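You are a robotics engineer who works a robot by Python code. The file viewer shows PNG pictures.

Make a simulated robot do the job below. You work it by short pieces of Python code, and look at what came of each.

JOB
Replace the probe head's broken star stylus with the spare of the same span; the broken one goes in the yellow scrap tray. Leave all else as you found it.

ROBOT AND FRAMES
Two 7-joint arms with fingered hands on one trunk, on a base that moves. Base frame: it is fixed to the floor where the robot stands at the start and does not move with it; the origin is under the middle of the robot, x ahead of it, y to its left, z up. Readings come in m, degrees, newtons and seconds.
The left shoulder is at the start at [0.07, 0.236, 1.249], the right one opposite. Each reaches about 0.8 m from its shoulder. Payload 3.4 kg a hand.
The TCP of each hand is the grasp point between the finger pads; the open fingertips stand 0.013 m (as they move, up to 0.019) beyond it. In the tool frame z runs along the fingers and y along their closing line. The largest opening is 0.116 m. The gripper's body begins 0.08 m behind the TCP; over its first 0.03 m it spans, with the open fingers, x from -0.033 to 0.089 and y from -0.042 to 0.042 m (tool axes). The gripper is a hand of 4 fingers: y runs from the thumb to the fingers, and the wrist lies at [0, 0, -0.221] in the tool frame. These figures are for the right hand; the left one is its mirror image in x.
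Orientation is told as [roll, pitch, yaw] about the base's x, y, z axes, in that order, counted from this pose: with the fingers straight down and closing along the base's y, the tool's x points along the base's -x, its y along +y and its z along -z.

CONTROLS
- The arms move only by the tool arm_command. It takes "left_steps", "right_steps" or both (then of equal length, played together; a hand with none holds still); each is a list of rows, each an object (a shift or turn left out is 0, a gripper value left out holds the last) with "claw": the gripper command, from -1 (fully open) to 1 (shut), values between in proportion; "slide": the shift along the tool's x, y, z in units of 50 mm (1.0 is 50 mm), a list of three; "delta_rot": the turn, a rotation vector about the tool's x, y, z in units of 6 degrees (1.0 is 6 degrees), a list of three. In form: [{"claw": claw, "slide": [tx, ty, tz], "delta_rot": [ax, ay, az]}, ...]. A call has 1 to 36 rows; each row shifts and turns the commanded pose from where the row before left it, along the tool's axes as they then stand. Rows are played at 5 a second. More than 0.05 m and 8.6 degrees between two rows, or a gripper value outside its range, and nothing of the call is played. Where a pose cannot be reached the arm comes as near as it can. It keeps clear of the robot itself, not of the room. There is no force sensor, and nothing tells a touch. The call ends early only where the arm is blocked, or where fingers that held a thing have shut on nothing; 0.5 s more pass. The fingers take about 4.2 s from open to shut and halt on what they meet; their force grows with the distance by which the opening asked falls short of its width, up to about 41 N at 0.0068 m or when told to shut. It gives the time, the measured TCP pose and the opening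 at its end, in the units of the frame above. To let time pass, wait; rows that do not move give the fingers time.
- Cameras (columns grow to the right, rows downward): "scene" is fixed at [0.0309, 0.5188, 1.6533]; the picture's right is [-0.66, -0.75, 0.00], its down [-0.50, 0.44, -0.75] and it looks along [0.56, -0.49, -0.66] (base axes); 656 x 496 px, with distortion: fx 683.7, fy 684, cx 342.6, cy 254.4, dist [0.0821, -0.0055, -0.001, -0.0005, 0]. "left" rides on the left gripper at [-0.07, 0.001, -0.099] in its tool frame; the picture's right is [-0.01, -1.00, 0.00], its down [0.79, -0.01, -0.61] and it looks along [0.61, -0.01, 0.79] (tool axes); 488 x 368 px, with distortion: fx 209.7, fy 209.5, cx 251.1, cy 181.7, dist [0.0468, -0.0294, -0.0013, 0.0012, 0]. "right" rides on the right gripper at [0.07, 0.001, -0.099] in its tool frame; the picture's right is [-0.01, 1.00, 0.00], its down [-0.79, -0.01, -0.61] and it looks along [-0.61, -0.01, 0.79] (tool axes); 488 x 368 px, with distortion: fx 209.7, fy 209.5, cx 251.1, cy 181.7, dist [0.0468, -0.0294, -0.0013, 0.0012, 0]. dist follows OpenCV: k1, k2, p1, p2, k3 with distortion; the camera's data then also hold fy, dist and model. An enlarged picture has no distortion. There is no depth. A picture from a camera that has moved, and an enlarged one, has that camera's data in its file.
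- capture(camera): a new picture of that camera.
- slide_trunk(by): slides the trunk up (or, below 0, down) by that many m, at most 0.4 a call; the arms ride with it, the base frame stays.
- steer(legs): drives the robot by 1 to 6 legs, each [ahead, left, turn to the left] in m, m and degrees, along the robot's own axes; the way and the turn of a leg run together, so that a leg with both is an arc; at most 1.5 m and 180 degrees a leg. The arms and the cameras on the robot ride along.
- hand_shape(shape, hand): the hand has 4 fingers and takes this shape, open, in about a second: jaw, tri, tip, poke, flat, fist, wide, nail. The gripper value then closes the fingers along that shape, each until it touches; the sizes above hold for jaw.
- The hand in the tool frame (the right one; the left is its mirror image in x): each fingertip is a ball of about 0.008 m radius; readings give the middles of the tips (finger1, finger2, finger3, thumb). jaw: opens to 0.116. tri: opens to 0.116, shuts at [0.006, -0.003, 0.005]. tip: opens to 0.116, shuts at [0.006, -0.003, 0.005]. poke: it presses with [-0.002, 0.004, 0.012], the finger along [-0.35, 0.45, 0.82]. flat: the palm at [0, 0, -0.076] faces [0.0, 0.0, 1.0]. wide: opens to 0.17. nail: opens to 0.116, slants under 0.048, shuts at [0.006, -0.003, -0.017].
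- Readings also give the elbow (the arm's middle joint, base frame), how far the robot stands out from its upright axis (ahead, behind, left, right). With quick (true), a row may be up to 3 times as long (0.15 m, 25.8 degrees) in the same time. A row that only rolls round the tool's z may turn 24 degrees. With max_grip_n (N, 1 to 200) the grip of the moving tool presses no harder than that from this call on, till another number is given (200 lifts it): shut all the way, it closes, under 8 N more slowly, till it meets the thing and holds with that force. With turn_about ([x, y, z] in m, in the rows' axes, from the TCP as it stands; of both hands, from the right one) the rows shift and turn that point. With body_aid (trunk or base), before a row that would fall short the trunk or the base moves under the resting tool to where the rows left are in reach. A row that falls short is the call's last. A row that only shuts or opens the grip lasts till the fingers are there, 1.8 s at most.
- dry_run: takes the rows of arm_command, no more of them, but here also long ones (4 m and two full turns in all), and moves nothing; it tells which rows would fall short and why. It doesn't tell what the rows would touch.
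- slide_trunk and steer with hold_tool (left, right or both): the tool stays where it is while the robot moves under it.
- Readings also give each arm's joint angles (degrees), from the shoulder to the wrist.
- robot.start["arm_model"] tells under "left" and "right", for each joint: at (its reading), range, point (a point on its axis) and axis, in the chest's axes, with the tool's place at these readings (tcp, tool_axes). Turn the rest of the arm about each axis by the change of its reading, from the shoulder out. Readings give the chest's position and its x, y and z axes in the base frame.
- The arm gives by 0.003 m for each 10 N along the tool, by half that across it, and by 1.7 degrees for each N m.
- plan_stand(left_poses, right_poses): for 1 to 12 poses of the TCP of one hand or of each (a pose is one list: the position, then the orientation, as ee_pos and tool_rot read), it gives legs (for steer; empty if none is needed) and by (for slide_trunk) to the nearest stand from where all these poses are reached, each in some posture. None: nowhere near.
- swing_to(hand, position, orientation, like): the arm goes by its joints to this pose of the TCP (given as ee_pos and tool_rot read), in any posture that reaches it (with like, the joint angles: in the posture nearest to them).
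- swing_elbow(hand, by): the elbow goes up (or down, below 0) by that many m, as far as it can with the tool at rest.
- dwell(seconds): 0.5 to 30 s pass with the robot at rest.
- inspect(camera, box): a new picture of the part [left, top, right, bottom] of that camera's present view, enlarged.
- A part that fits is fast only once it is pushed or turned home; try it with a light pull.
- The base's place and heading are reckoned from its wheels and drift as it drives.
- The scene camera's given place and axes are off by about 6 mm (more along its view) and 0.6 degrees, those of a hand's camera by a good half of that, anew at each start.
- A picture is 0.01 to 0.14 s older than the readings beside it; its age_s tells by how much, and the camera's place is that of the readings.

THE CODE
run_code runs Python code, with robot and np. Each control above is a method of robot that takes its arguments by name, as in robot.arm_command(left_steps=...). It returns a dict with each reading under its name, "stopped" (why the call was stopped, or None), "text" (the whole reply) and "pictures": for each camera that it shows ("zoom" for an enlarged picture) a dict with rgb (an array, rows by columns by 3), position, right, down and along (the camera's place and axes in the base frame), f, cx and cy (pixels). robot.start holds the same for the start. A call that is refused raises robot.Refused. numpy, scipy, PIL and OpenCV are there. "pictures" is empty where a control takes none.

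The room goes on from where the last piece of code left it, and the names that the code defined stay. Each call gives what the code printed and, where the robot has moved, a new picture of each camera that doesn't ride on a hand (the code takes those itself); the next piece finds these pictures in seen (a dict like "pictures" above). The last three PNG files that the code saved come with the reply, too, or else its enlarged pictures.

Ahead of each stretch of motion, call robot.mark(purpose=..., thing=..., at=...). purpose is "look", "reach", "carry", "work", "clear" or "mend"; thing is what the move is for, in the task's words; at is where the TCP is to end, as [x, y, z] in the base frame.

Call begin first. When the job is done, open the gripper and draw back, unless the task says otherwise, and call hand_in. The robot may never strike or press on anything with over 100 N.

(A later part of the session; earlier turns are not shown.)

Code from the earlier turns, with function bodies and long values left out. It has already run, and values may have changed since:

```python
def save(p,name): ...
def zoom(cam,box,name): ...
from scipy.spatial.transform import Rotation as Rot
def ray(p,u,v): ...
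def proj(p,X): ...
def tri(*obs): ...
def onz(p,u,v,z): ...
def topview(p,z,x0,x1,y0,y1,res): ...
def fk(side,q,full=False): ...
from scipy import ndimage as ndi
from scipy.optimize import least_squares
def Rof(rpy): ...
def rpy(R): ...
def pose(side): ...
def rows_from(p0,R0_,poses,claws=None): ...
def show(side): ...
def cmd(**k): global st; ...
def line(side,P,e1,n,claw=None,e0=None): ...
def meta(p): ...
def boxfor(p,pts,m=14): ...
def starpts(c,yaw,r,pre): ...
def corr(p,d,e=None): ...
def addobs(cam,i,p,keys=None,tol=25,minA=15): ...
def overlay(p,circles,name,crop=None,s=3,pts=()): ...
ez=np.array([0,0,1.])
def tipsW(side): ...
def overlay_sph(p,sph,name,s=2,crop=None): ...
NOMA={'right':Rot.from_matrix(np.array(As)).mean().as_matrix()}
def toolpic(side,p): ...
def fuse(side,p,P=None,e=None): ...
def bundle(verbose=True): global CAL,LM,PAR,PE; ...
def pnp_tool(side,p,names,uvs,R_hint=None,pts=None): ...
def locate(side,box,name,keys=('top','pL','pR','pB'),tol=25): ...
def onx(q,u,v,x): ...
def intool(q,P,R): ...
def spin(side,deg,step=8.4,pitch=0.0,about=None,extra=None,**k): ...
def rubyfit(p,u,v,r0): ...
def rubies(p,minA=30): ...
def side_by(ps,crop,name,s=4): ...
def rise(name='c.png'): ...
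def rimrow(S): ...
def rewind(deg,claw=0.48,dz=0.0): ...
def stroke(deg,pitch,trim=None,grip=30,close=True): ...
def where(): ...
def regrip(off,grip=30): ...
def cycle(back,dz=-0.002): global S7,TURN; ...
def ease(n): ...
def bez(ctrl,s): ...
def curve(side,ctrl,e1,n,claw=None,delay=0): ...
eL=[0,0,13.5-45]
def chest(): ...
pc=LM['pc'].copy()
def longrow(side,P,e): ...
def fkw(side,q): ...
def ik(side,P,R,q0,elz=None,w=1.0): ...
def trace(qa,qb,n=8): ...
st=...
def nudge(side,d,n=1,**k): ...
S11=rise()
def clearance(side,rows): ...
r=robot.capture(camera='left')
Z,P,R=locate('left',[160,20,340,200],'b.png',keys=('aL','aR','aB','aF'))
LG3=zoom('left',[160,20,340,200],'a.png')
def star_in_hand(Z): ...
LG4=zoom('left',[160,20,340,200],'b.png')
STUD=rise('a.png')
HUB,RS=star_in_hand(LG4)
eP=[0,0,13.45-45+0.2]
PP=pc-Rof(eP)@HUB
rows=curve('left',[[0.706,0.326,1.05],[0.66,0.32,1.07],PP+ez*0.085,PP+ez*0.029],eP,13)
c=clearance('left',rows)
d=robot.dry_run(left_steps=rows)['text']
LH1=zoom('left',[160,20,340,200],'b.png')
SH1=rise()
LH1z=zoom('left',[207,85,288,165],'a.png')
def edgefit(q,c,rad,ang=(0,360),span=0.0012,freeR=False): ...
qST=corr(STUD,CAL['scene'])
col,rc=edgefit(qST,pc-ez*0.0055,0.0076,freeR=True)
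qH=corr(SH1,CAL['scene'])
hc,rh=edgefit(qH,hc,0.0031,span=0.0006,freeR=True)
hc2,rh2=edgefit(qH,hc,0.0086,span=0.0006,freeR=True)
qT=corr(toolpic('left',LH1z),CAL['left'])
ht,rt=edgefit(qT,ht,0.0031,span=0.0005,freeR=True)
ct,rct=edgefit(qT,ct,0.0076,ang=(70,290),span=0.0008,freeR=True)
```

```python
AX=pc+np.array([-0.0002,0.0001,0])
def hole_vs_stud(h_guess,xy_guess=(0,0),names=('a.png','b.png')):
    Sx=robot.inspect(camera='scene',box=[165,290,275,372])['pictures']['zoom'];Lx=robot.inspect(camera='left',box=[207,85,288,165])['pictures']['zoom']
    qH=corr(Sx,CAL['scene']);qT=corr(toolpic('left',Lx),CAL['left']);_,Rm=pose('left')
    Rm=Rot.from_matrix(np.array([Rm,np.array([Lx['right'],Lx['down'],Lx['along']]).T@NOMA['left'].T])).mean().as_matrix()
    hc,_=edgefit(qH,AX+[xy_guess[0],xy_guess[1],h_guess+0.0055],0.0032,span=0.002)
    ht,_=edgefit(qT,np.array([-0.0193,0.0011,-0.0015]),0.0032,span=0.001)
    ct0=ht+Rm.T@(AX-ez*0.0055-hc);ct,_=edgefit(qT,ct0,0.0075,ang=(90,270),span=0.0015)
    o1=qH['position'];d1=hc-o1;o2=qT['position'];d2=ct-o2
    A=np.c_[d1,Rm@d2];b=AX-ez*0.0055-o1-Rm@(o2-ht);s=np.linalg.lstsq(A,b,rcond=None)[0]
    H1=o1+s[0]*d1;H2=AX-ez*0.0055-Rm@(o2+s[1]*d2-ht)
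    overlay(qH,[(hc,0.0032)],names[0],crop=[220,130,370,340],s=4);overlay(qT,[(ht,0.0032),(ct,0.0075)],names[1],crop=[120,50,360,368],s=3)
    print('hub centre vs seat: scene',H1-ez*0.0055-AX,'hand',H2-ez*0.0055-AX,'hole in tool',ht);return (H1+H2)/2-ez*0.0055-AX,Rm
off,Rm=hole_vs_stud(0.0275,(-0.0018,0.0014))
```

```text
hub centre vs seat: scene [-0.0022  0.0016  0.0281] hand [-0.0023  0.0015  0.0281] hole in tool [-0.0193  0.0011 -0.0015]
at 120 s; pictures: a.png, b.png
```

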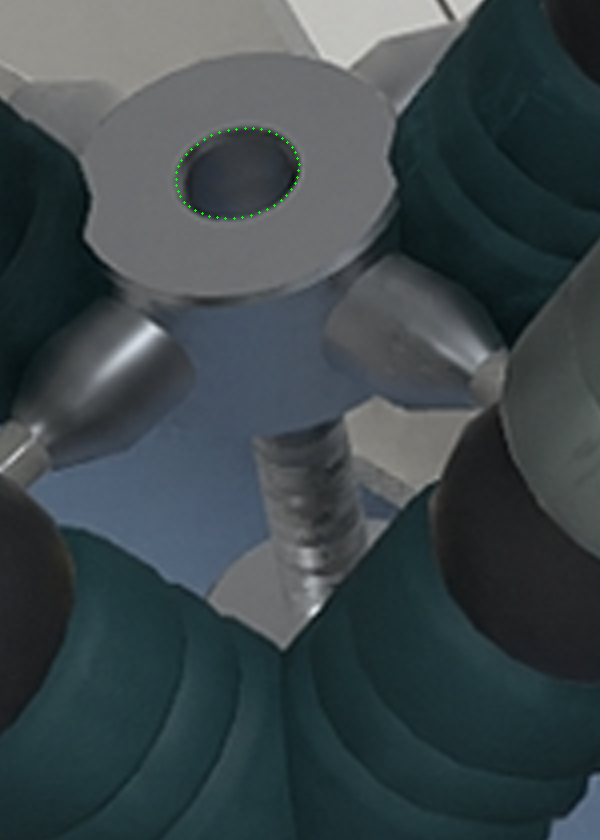

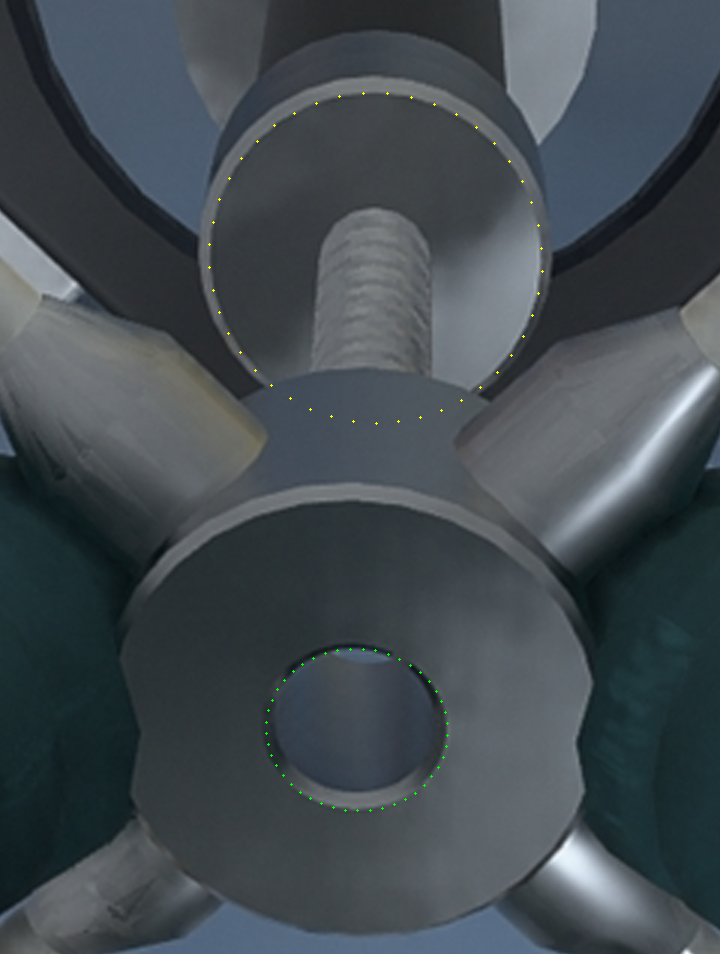

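```python
nudge('left',Rm.T@(np.array([0,0,0.0217])-off),3);show('left')
off,Rm=hole_vs_stud(0.0217)
```

```text
left 120.5 None [0.5642, 0.2714, 1.0102] [-0.3, 0.2, -31.6] open 0.0078 
  tips [[-0.0196, 0.0149, 0.0043], [0.0196, 0.0049, 0.0045], [0.0196, -0.0058, 0.0049], [-0.0189, -0.013, 0.0028]] 
  q [80.0, 42.4, -82.4, 115.8, -96.0, 93.8, -55.2] elbow [0.4147, 0.5394, 1.2154] base [0.1741, 0.1117, 6.5] [0.1752, 0.1101, 1.2498]
hub centre vs seat: scene [-0.0009 -0.0009  0.0218] hand [-0.001  -0.0011  0.0217] hole in tool [-0.0196  0.001  -0.0015]
at 121 s; pictures: scene, a.png, b.png
```

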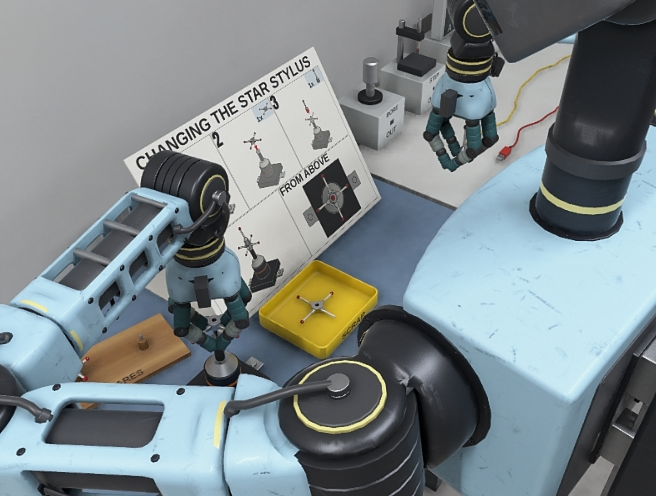

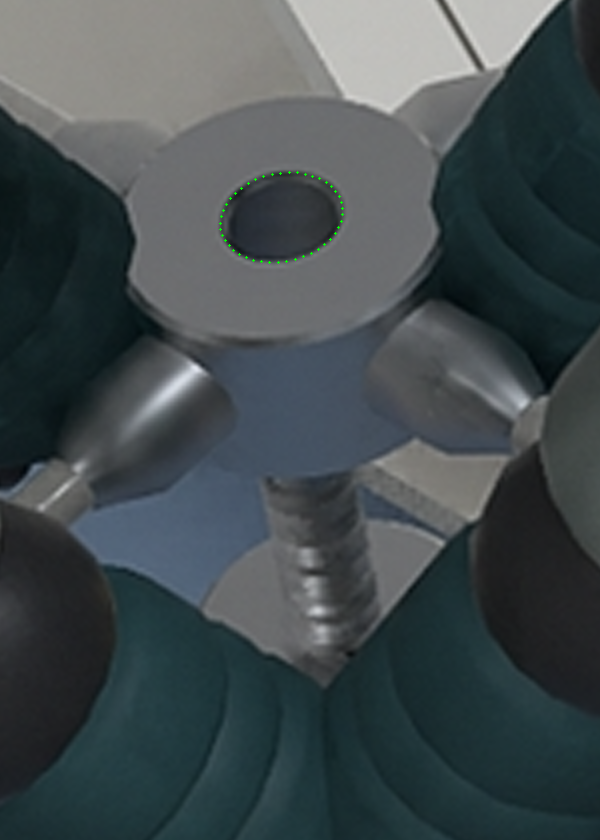

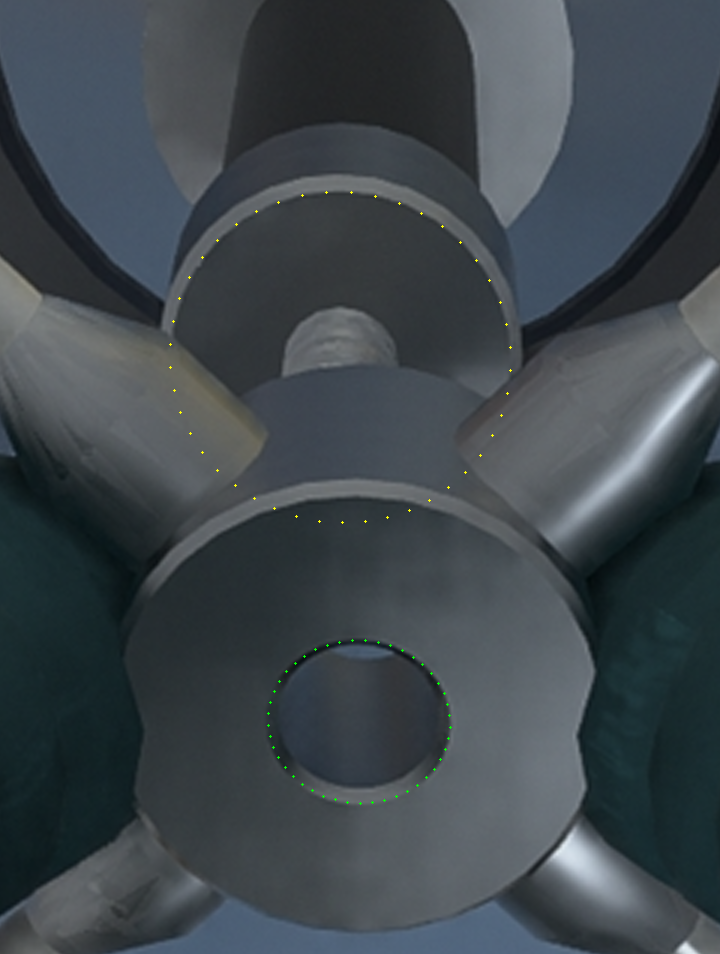

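```python
star_in_hand(robot.inspect(camera='left',box=[160,20,340,200])['pictures']['zoom'])
nudge('left',Rm.T@(np.array([0,0,0.0205])-off),1);show('left')
off,Rm=hole_vs_stud(0.0205)
star_in_hand(robot.inspect(camera='left',box=[160,20,340,200])['pictures']['zoom']);
```

```text
star in hand 4 [-0.0196  0.0011  0.0043 -0.0537 -0.4382  0.0962] res 0.05
left 121.1 None [0.5666, 0.2719, 1.0084] [-0.3, 0.2, -31.6] open 0.0078 
  tips [[-0.0196, 0.0149, 0.0043], [0.0196, 0.0049, 0.0045], [0.0196, -0.0058, 0.0049], [-0.0189, -0.013, 0.0028]] 
  q [79.9, 42.4, -82.5, 115.5, -96.2, 93.6, -55.5] elbow [0.4169, 0.5371, 1.2141] base [0.1741, 0.1117, 6.5] [0.1752, 0.1101, 1.2498]
hub centre vs seat: scene [ 0.0003 -0.0006  0.0206] hand [ 0.0002 -0.0007  0.0205] hole in tool [-0.0196  0.001  -0.0015]
star in hand 4 [-0.0196  0.0011  0.0043 -0.0597 -0.433   0.0974] res 0.05
at 121 s; pictures: scene, a.png, b.png
```

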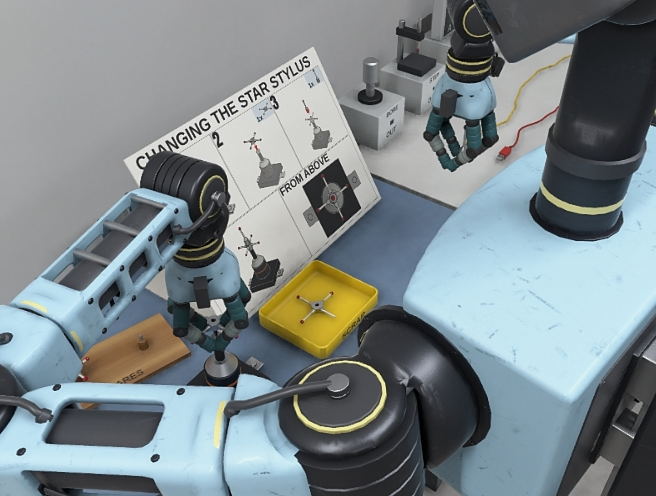

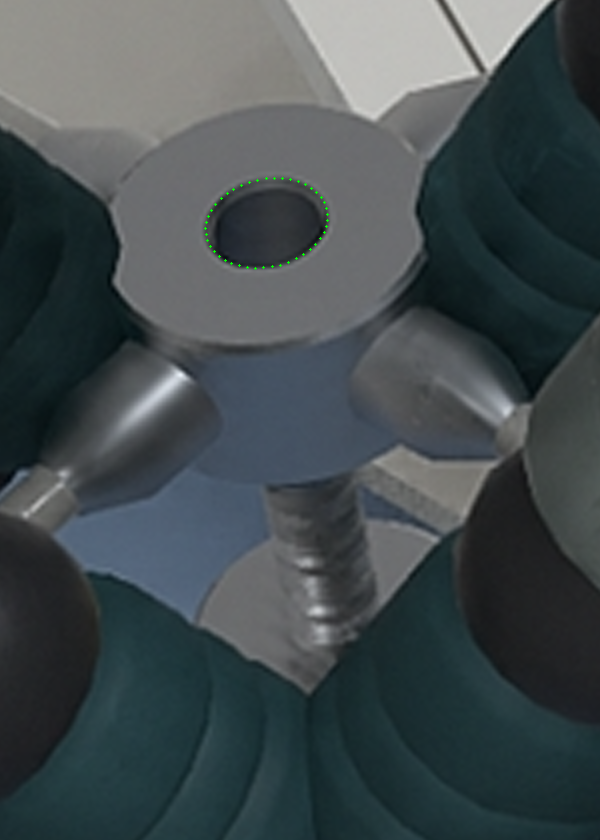

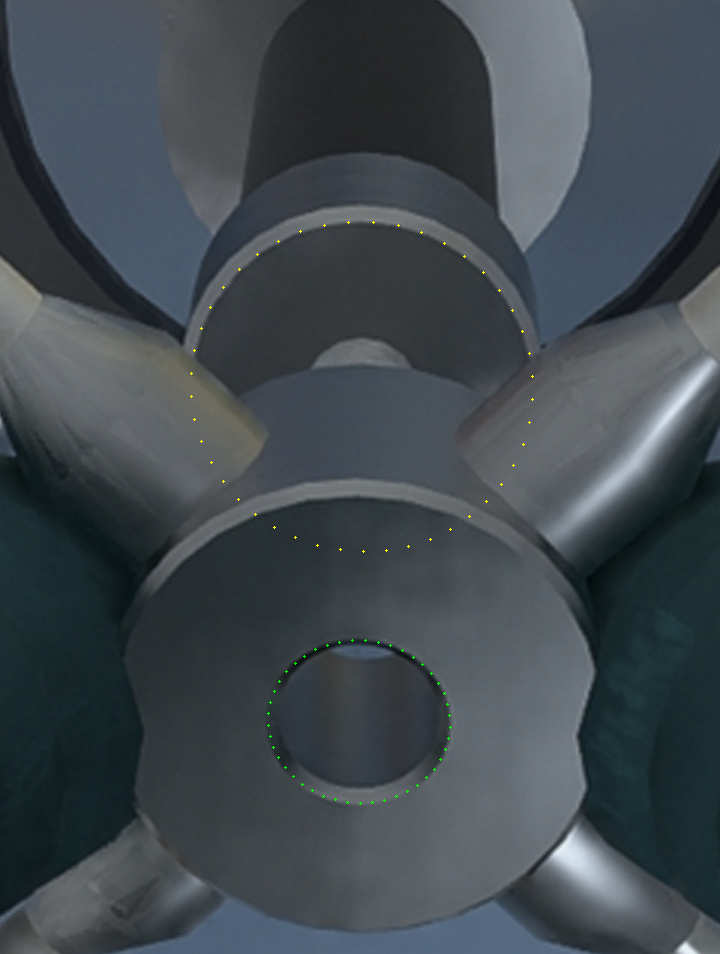

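```python
d0=Rm.T@np.array([-off[0],-off[1],-0.0005]);dn=Rm.T@np.array([0,0,-1.])
cmd(left_steps=[{'slide':list(d0/0.05)}]+[{'slide':list(dn*a/0.05)} for a in (0.001,0.0015,0.002,0.002)]);show('left')
off,Rm=hole_vs_stud(0.0135)
star_in_hand(zoom('left',[160,20,340,200],'c.png'));
```

```text
left 122.4 None [0.5665, 0.2729, 1.0023] [-0.3, 0.2, -31.6] open 0.0078 
  tips [[-0.0196, 0.0149, 0.0043], [0.0196, 0.0049, 0.0045], [0.0196, -0.0058, 0.0049], [-0.0189, -0.013, 0.0028]] 
  q [79.2, 42.6, -83.0, 115.4, -97.1, 92.9, -55.8] elbow [0.4172, 0.54, 1.2117] base [0.1741, 0.1117, 6.5] [0.1751, 0.11, 1.2498]
hub centre vs seat: scene [0.0005 0.0006 0.0137] hand [0.0005 0.0006 0.0137] hole in tool [-0.0196  0.001  -0.0015]
star in hand 4 [-0.0196  0.001   0.0043 -0.1003 -0.2961  0.0851] res 0.06
at 122 s; pictures: scene, a.png, b.png, c.png
```

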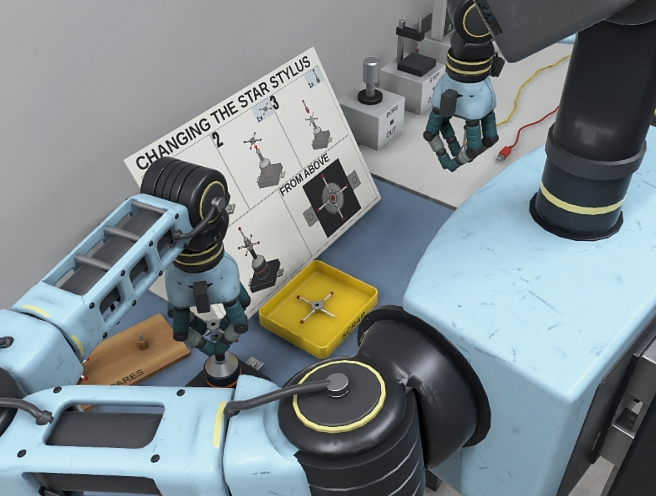

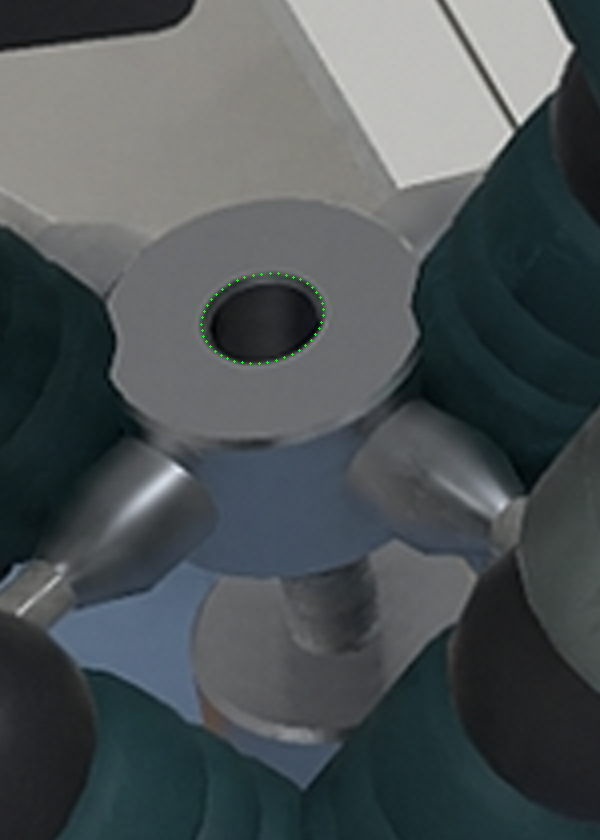

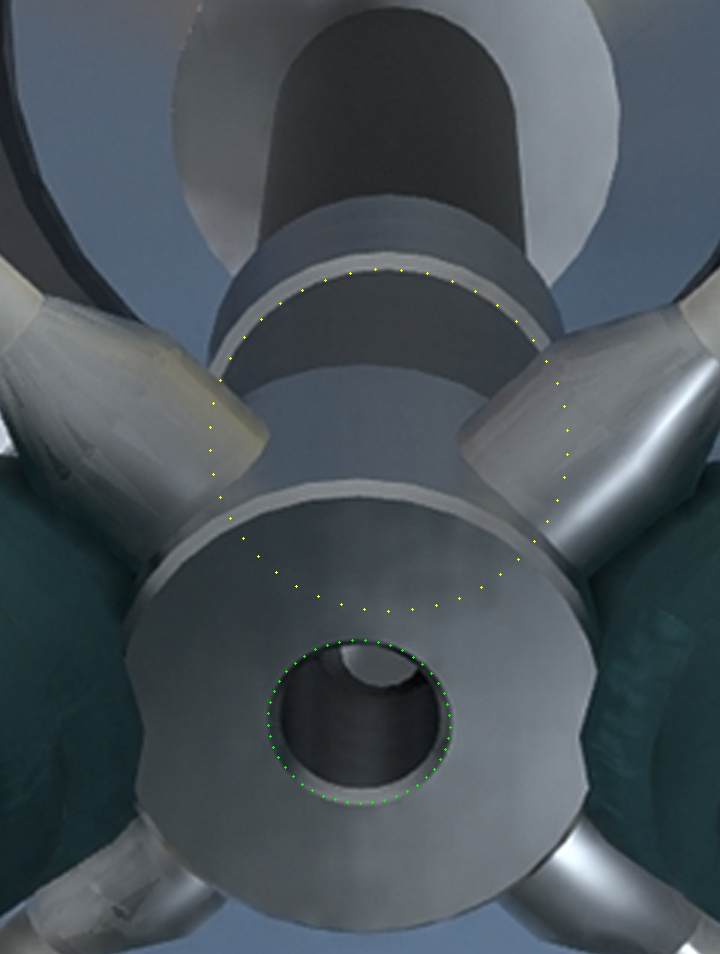

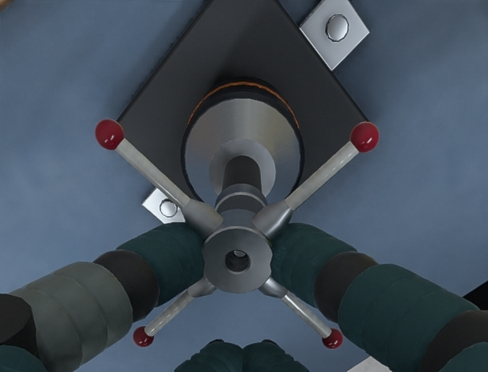

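```python
d0=Rm.T@np.array([-off[0]*0.8,-off[1]*0.8,-0.002])
cmd(left_steps=[{'slide':list(d0/0.05)}]+[{'slide':list(dn*a/0.05)} for a in (0.003,0.003,0.003,0.002,0.0012)]);show('left')
LH5=zoom('left',[160,20,340,200],'b.png');h_,Rs=star_in_hand(LH5)
_,Rm=pose('left');v=Rm@Rs@np.array([-1,1,0.]);print('star yaw',np.degrees(np.arctan2(v[1],v[0])))
S13=rise();side_by([S11,S13],[225,200,375,345],'a.png',4)
```

```text
left 123.7 None [0.5649, 0.272, 0.9889] [-0.3, 0.2, -31.6] open 0.0078 
  tips [[-0.0196, 0.0149, 0.0043], [0.0196, 0.0049, 0.0045], [0.0196, -0.0058, 0.0049], [-0.0189, -0.013, 0.0028]] 
  q [77.9, 42.4, -84.0, 115.2, -98.8, 91.6, -55.8] elbow [0.4155, 0.5369, 1.2067] base [0.1741, 0.1117, 6.5] [0.1752, 0.1101, 1.2498]
star in hand 4 [-0.0196  0.0011  0.0043 -0.165  -0.4555  0.0932] res 0.03
star yaw 13.308396643958934
[(438.03, 347.66, 6.7), (174.93, 388.01, 4.57)]
at 124 s; pictures: scene, b.png, c.png, a.png
```

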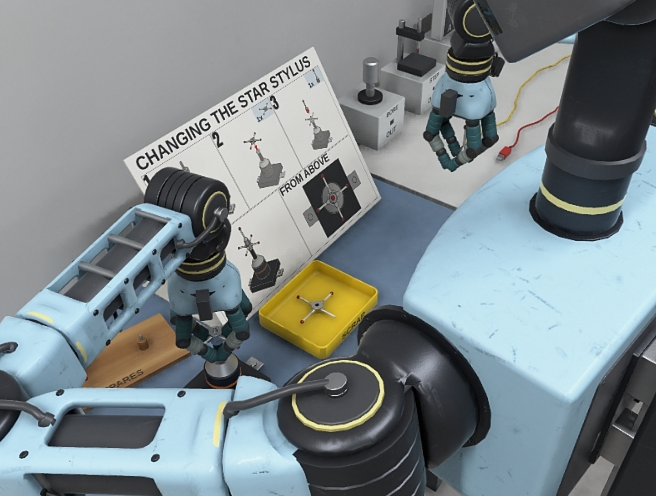

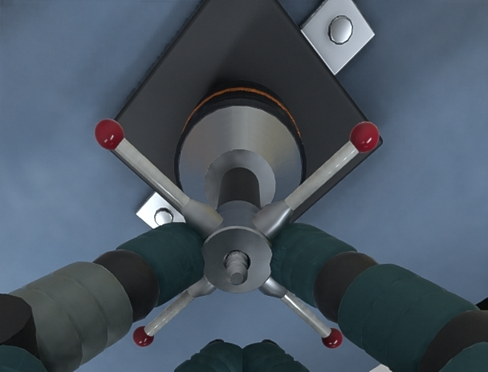

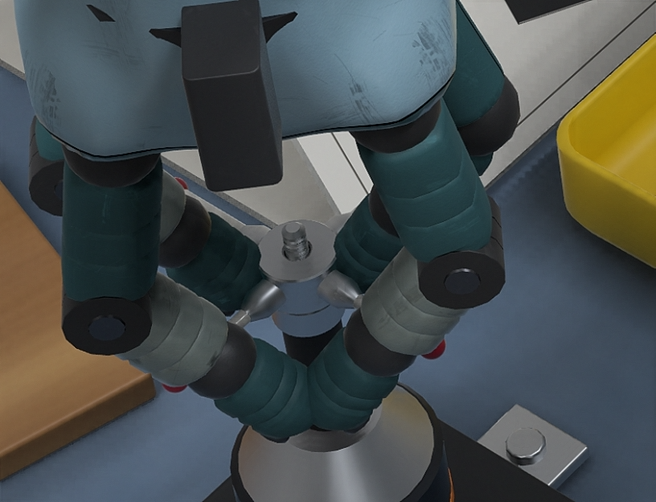

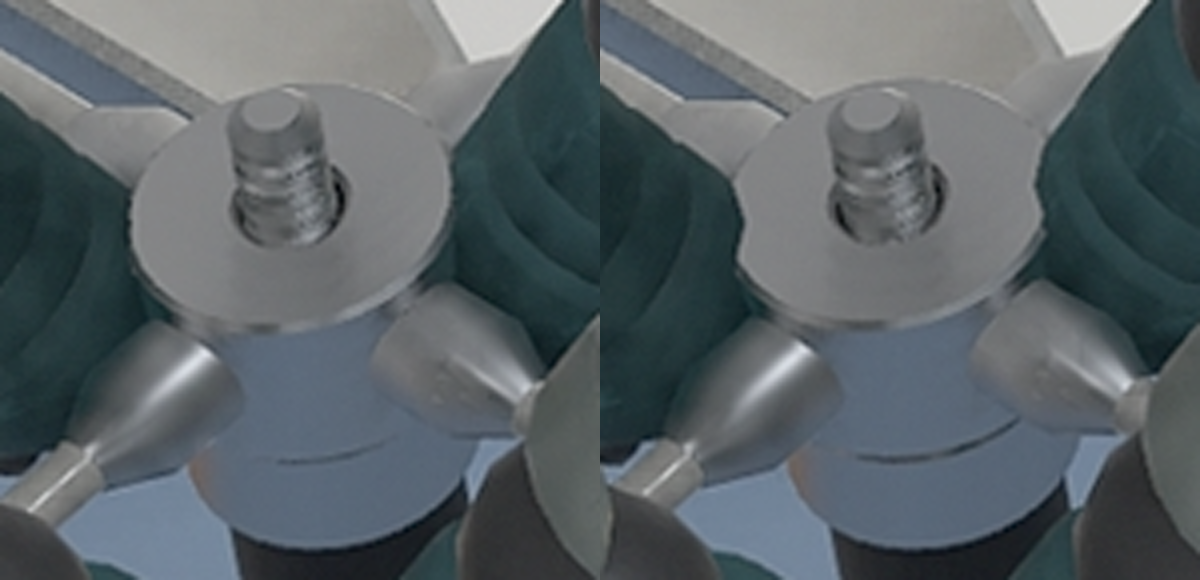

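```python
robot.mark(purpose='clear',thing='spare star stylus of the same span',at=[0.52,0.50,1.10])
cmd(left_steps=[{'claw':0.565}]);show('left')
LH6=zoom('left',[160,20,340,200],'b.png');h_,Rs=star_in_hand(LH6)
_,Rm=pose('left');v=Rm@Rs@np.array([-1,1,0.]);print('star yaw',np.degrees(np.arctan2(v[1],v[0])))
S14=rise()
G=zoom('right',[190,105,310,225],'a.png');print(rubies(G),st['right_fingertips'])
```

```text
left 125.0 None [0.5648, 0.272, 0.9886] [-0.3, 0.2, -31.6] open 0.0257 
  tips [[-0.0188, 0.0211, 0.0045], [0.019, 0.0206, 0.004], [0.0193, -0.0197, 0.0053], [-0.0188, -0.0209, 0.005]] 
  q [77.9, 42.5, -84.1, 115.2, -98.8, 91.5, -55.8] elbow [0.4155, 0.5369, 1.2067] base [0.1741, 0.1117, 6.5] [0.1752, 0.1101, 1.2498]
star in hand 4 [-0.0196  0.0011  0.0038 -0.4997 -0.3122  0.1475] res 0.17
star yaw 13.252838297961441
[(174.83, 191.43, 12.65)]
[(217.51, 294.47, 33.03)] [[0.0191, 0.0101, 0.0049], [-0.0193, 0.0044, 0.003], [-0.0187, -0.0051, 0.0031], [0.0184, -0.0112, 0.004]]
at 125 s; pictures: scene, b.png, c.png, a.png
```

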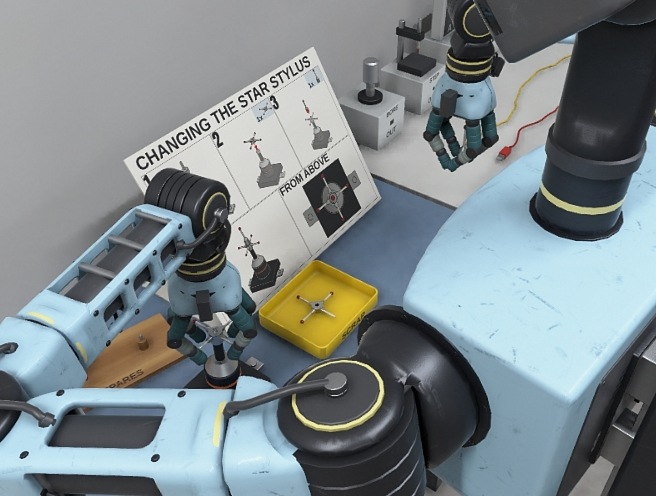

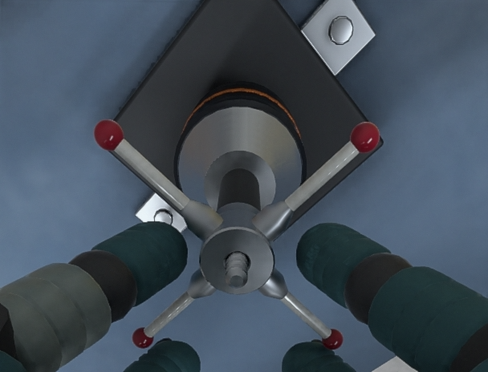

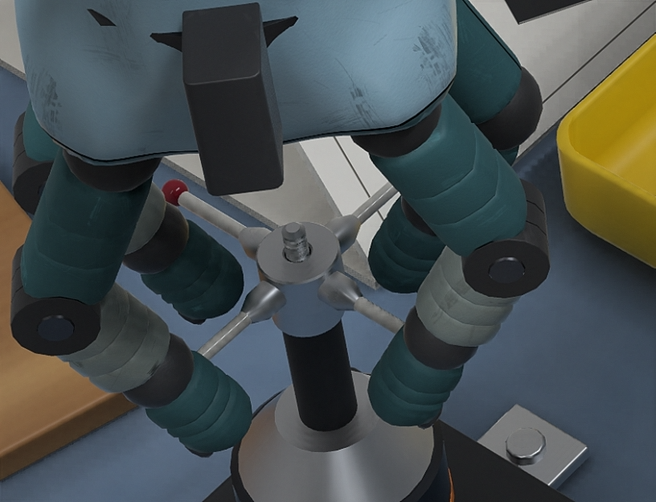

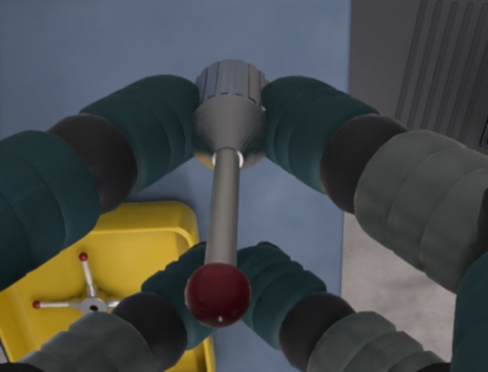

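```python
pL,RL=pose('left');e0=np.array(st['left_tool_rot'])
ps=[(pL+RL@np.array([0.0006,0.0006,0])+ez*h,RL) for h in (0.001,0.006,0.016,0.03,0.048)]
PARK=np.array([0.565,0.50,1.09]);eK=np.array([0,0,94.]);n=19
ps+=[(bez([ps[4][0],ps[4][0]+[0,0.01,0.07],PARK],s),Rof(e0+(eK-e0)*s2)) for s,s2 in zip(1-(1-np.arange(1,n+1)/n)**1.7,ease(n))]
ll=rows_from(pL,RL,ps,[None]*5+[-1]*n)
eR=[0,0,150];KN=np.array([0.019,0.0,0.0036]);PR=AX+ez*(0.017+0.008+0.012)-Rof(eR)@KN
rr=[{}]*6+curve('right',[[0.565,0.27,1.09],PR],eR,18)
d=robot.dry_run(left_steps=ll,right_steps=rr)['text'];print(d);assert 'short' not in d
a=clearance('left',ll);b=clearance('right',rr);print(np.c_[a[:,:3],b[:,:3],np.linalg.norm(a[:,:2]-b[:,:2],axis=1),b[:,3:]].round(3))
assert np.linalg.norm(a[:,:2]-b[:,:2],axis=1).min()>0.21
robot.mark(purpose='carry',thing='centre stylus',at=list(PR-ez*0.017))
cmd(left_steps=ll,right_steps=rr);show('left');show('right')
r=robot.capture(camera='left');L5=r['pictures']['left']
LBOX=boxfor(corr(L5,CAL['left']),[LM[k] for k in ('pL','pR','pB','pF')]+[pc+ez*0.085],8);LV1=zoom('left',LBOX,'a.png');print(rubies(LV1))
RV1=zoom('right',[150,15,350,215],'b.png');print(rubies(RV1));S15=rise()
```

```text
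every row is in reach
left fingertips at the last pose, as now bent (base frame): [[0.543, 0.517, 1.084], [0.546, 0.48, 1.085], [0.586, 0.482, 1.084], [0.585, 0.52, 1.084]]
right fingertips at the last pose, as now bent (base frame): [[0.575, 0.254, 1.022], [0.545, 0.278, 1.023], [0.55, 0.287, 1.023], [0.586, 0.273, 1.022]]
[[ 0.565  0.273  0.99   0.562 -0.161  1.077  0.434  0.231  0.38   0.   ]
 [ 0.565  0.273  0.995  0.562 -0.161  1.077  0.434  0.231  0.38   0.   ]
 [ 0.565  0.273  1.005  0.562 -0.161  1.077  0.434  0.231  0.38   0.   ]
 [ 0.565  0.273  1.019  0.562 -0.161  1.077  0.434  0.231  0.38   0.   ]
 [ 0.565  0.273  1.037  0.562 -0.161  1.077  0.434  0.231  0.38   0.   ]
 [ 0.565  0.276  1.048  0.562 -0.161  1.077  0.437  0.231  0.38   0.   ]
 [ 0.565  0.282  1.058  0.562 -0.134  1.078  0.416  0.227  0.356  0.547]
 [ 0.565  0.291  1.067  0.563 -0.101  1.078  0.392  0.221  0.328  0.661]
 [ 0.565  0.302  1.073  0.563 -0.063  1.079  0.366  0.212  0.295  0.743]
 [ 0.565  0.315  1.079  0.563 -0.024  1.079  0.339  0.203  0.257  0.792]
 [ 0.565  0.329  1.084  0.563  0.017  1.079  0.312  0.193  0.217  0.811]
 [ 0.565  0.345  1.087  0.564  0.057  1.078  0.288  0.183  0.178  0.802]
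 [ 0.565  0.361  1.09   0.564  0.095  1.076  0.266  0.172  0.142  0.769]
 [ 0.565  0.377  1.091  0.564  0.131  1.074  0.247  0.162  0.109  0.715]
 [ 0.565  0.394  1.092  0.564  0.163  1.07   0.231  0.151  0.081  0.646]
 [ 0.565  0.411  1.093  0.565  0.191  1.066  0.22   0.142  0.061  0.566]
 [ 0.565  0.427  1.093  0.565  0.215  1.062  0.213  0.133  0.049  0.481]
 [ 0.565  0.443  1.093  0.565  0.234  1.056  0.209  0.127  0.045  0.395]
 [ 0.565  0.457  1.093  0.565  0.248  1.051  0.209  0.125  0.043  0.314]
 [ 0.565  0.47   1.092  0.565  0.259  1.045  0.211  0.125  0.036  0.243]
 [ 0.565  0.482  1.091  0.565  0.266  1.039  0.216  0.125  0.028  0.183]
 [ 0.565  0.491  1.091  0.566  0.27   1.034  0.22   0.124  0.021  0.139]
 [ 0.565  0.497  1.09   0.566  0.272  1.029  0.225  0.123  0.016  0.107]
 [ 0.565  0.5    1.09   0.566  0.273  1.025  0.227  0.122  0.012  0.084]]
Traceback (most recent call last):
  File "code65", line 10, in <module>
    assert np.linalg.norm(a[:,:2]-b[:,:2],axis=1).min()>0.21
           ^^^^^^^^^^^^^^^^^^^^^^^^^^^^^^^^^^^^^^^^^^^^^^^^^
AssertionError
at 125 s; pictures: scene
```

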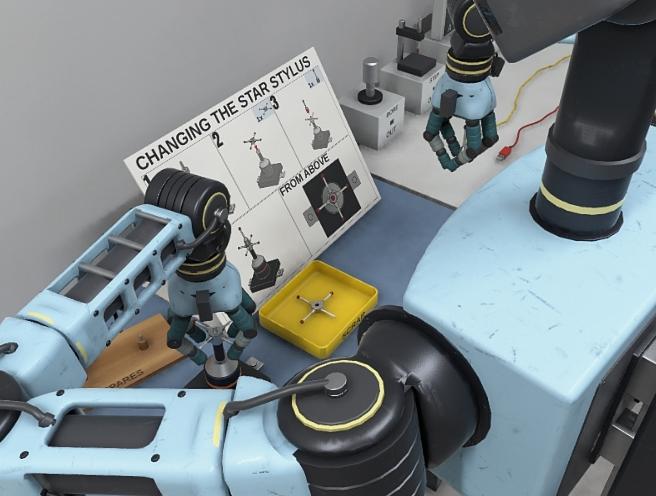

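```python
ll2=ll+[{}]*2;rr2=[{}]*2+rr
robot.mark(purpose='carry',thing='centre stylus',at=list(PR-ez*0.017))
cmd(left_steps=ll2,right_steps=rr2);show('left');show('right')
r=robot.capture(camera='left');L5=r['pictures']['left']
LBOX=boxfor(corr(L5,CAL['left']),[LM[k] for k in ('pL','pR','pB','pF')]+[pc+ez*0.085],8);LV1=zoom('left',LBOX,'a.png');print(rubies(LV1))
RV1=zoom('right',[150,15,350,215],'b.png');print(rubies(RV1));S15=rise()
```

```text
left 131.5 None [0.5641, 0.4994, 1.0889] [-0.2, 0.1, 94.2] open 0.116 
  tips [[-0.0189, 0.0661, 0.0051], [0.0178, 0.0656, 0.0053], [0.0185, -0.0663, 0.005], [-0.0189, -0.0661, 0.0055]] 
  q [84.5, 74.4, -72.8, 109.9, -87.5, 101.4, 33.5] elbow [0.2893, 0.6184, 1.2468] base [0.1741, 0.1117, 6.5] [0.1754, 0.1127, 1.2501]
right 131.5 None [0.5652, 0.2738, 1.0258] [0.2, -0.1, 150.0] open 0.0074 
  tips [[0.0191, 0.0101, 0.0049], [-0.0193, 0.0044, 0.003], [-0.0187, -0.0051, 0.0031], [0.0184, -0.0112, 0.004]] 
  q [92.8, -5.7, -93.2, 77.3, 93.5, -87.2, -150.9] elbow [0.5283, -0.0315, 1.2624] base [0.1741, 0.1117, 6.5] [0.1754, 0.1127, 1.2501]
[(230.83, 40.46, 8.03), (345.65, 92.85, 7.12), (150.0, 110.11, 6.79), (241.93, 339.19, 13.05)]
[(155.53, 100.26, 9.36), (322.16, 105.12, 9.1), (226.94, 343.54, 19.77)]
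[(431.32, 346.79, 13.75), (175.07, 379.45, 13.95)]
at 132 s; pictures: scene, a.png, b.png, c.png
```

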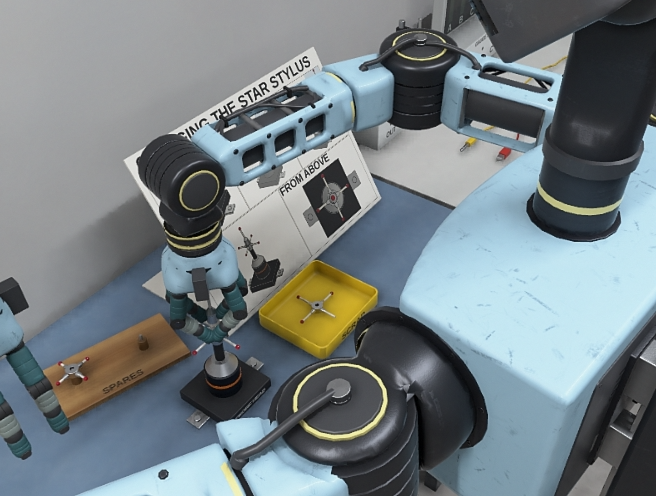

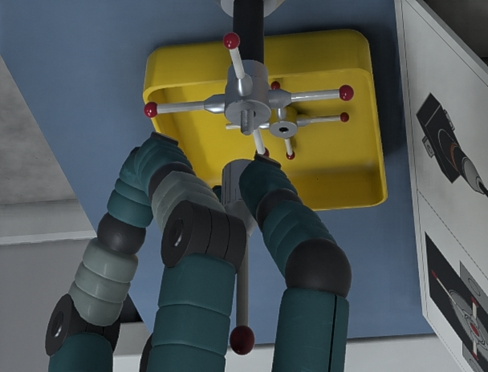

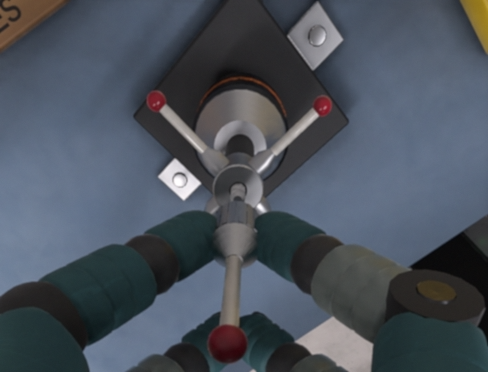

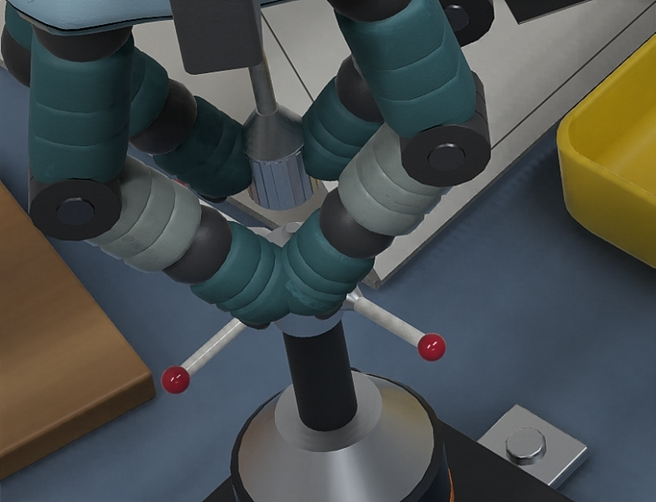

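```python
def worldcam(side,Z,P,R):
    q=corr(toolpic(side,Z),CAL[side]);q['position']=P+R@q['position']
    for k in ('right','down','along'): q[k]=R@q[k]
    return q
def stylus_pose(hg,xy=(0,0)):
    Zl,Pl,Rl=locate('left',LBOX,'x.png',keys=('pL','pB','pF'),tol=12);Zr_,Pr,Rr=locate('right',[150,15,350,215],'x.png',keys=('pR','pB'),tol=12)
    ql=worldcam('left',Zl,Pl,Rl);G=robot.inspect(camera='right',box=[190,105,310,225])['pictures']['zoom'];qg=worldcam('right',G,Pr,Rr)
    tl=max(rubies(Zl),key=lambda a:a[2]);tr=max(rubies(G),key=lambda a:a[2]);T,e=tri((ql,*tl[:2]),(qg,*tr[:2]));print('top',T-AX,e,tr)
    uv=proj(corr(L5,CAL['left']),AX+ez*0.015);Lz=robot.inspect(camera='left',box=[int(uv[0])-40,int(uv[1])-30,int(uv[0])+41,int(uv[1])+31])['pictures']['zoom'];qlz=worldcam('left',Lz,Pl,Rl)
    Rz=robot.inspect(camera='right',box=[206,90,287,160])['pictures']['zoom'];qrz=worldcam('right',Rz,Pr,Rr)
    Sx=robot.inspect(camera='scene',box=[165,290,275,372])['pictures']['zoom'];qx=corr(Sx,CAL['scene'])
    zb=T[2]-0.0558;g=np.r_[AX[:2]+xy,zb]
    b1,_=edgefit(qx,g,0.0074,ang=(90,220),span=0.0025);b2,_=edgefit(qrz,g,0.0074,ang=(-90,30),span=0.0025)
    B,e=tri((qx,*proj(qx,b1)),(qrz,*proj(qrz,b2)));print('bottom: scene',b1-AX,'right',b2-AX,'tri',B-AX,e,'len',np.linalg.norm(T-B),'tilt deg',np.degrees((T-B)[:2]/(T-B)[2]))
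    u=(T-B)/np.linalg.norm(T-B);C=[(B,0.0074),(AX+ez*0.0137,0.0015),(B+u*0.0158,0.0074)]
    overlay(qx,C,'a.png',crop=[220,90,370,300],s=4);overlay(qlz,C,'b.png',crop=[140,60,350,340],s=3);overlay(qrz,C,'c.png',crop=[130,40,360,368],s=3)
    return B,T,Pr,Rr
B,T,Pr,Rr=stylus_pose(0.02)
```

```text
['pL', 'pB', 'pF'] [(230.82, 40.43), (345.65, 92.84), (150.01, 110.15)] chi 7.2 TCP [0.5657 0.499  1.0886] [-0.2161  0.0913 94.2531]
['pB', 'pR'] [(155.51, 100.27), (322.17, 105.17)] chi 1.6 TCP [0.5646 0.2738 1.0262] [  0.1981  -0.0998 150.0166]
top [-0.0006  0.0014  0.0836] [0.0, 0.0] (216.15, 294.49, 32.94)
bottom: scene [-0.0003  0.0004  0.0278] right [-0.0015  0.001   0.0278] tri [-0.0012  0.0008  0.0287] [0.0, 0.0] len 0.054851071097602136 tilt deg [0.6135 0.6718]
at 132 s; pictures: a.png, b.png, c.png
```

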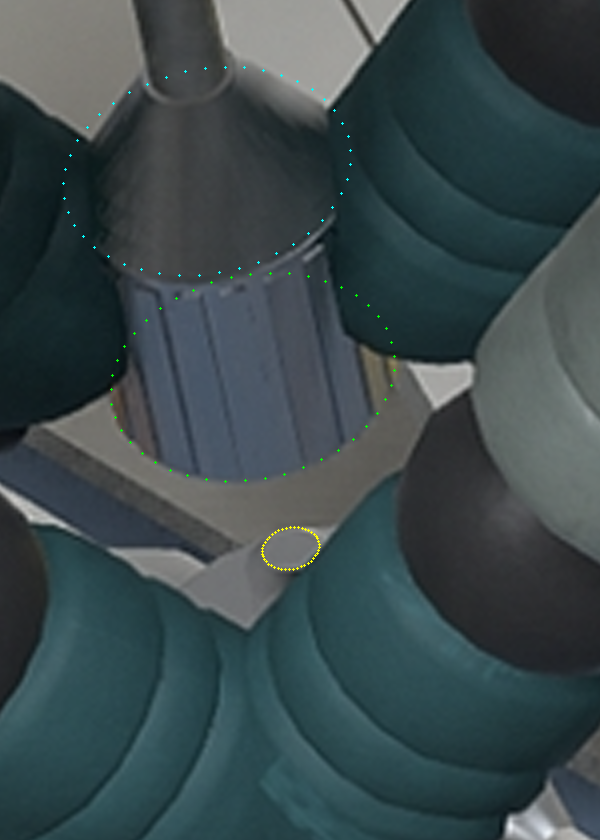

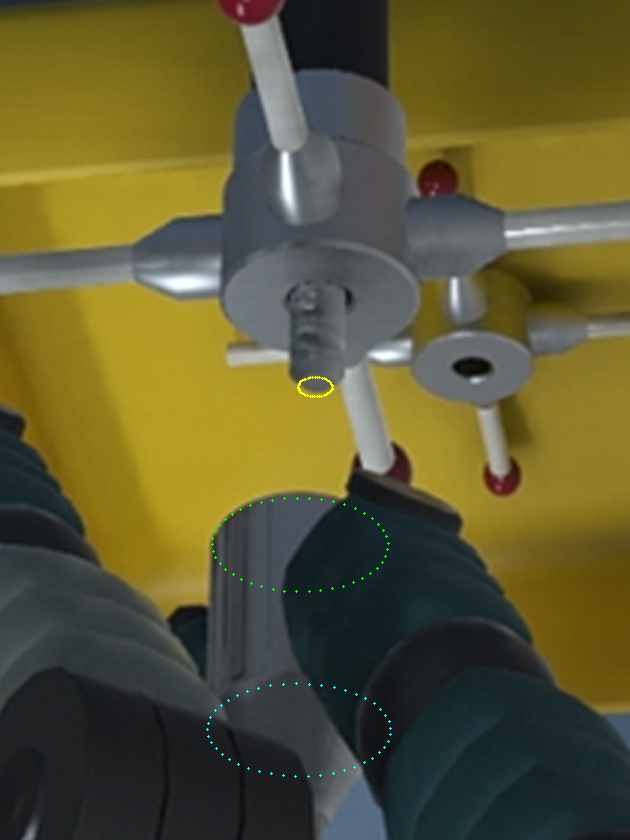

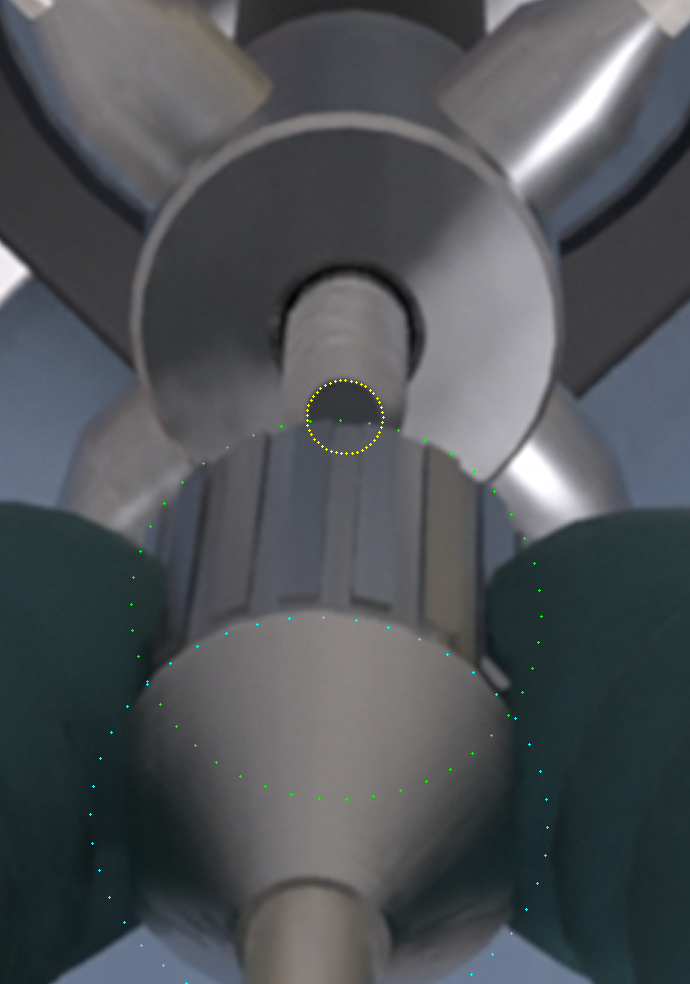

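```python
nudge('right',Rr.T@(AX+ez*0.0168-B),4);show('right')
B,T,Pr,Rr=stylus_pose(0.0168)
```

```text
right 132.9 None [0.5663, 0.2722, 1.0134] [0.2, -0.1, 150.0] open 0.0074 
  tips [[0.0191, 0.0101, 0.0049], [-0.0193, 0.0044, 0.003], [-0.0187, -0.0051, 0.0031], [0.0184, -0.0112, 0.004]] 
  q [91.5, -5.6, -94.1, 77.4, 92.5, -86.2, -151.0] elbow [0.5312, -0.0334, 1.255] base [0.1741, 0.1117, 6.5] [0.1753, 0.1129, 1.2501]
['pL', 'pB'] [(230.93, 40.35), (345.87, 92.61)] chi 3.3 TCP [0.5655 0.4998 1.0888] [-0.2075  0.1943 94.2362]
['pB', 'pR'] [(147.31, 111.91), (326.9, 117.24)] chi 3.2 TCP [0.5653 0.2729 1.014 ] [  0.195   -0.1008 150.0232]
top [0.0001 0.0005 0.0714] [0.0001, 0.0001] (215.99, 294.59, 32.95)
bottom: scene [ 0.0002 -0.0003  0.0156] right [-0.0007  0.0001  0.0156] tri [-0.0004 -0.      0.0164] [0.0, 0.0] len 0.05504277071833382 tilt deg [0.5686 0.595 ]
at 133 s; pictures: scene, a.png, b.png, c.png
```

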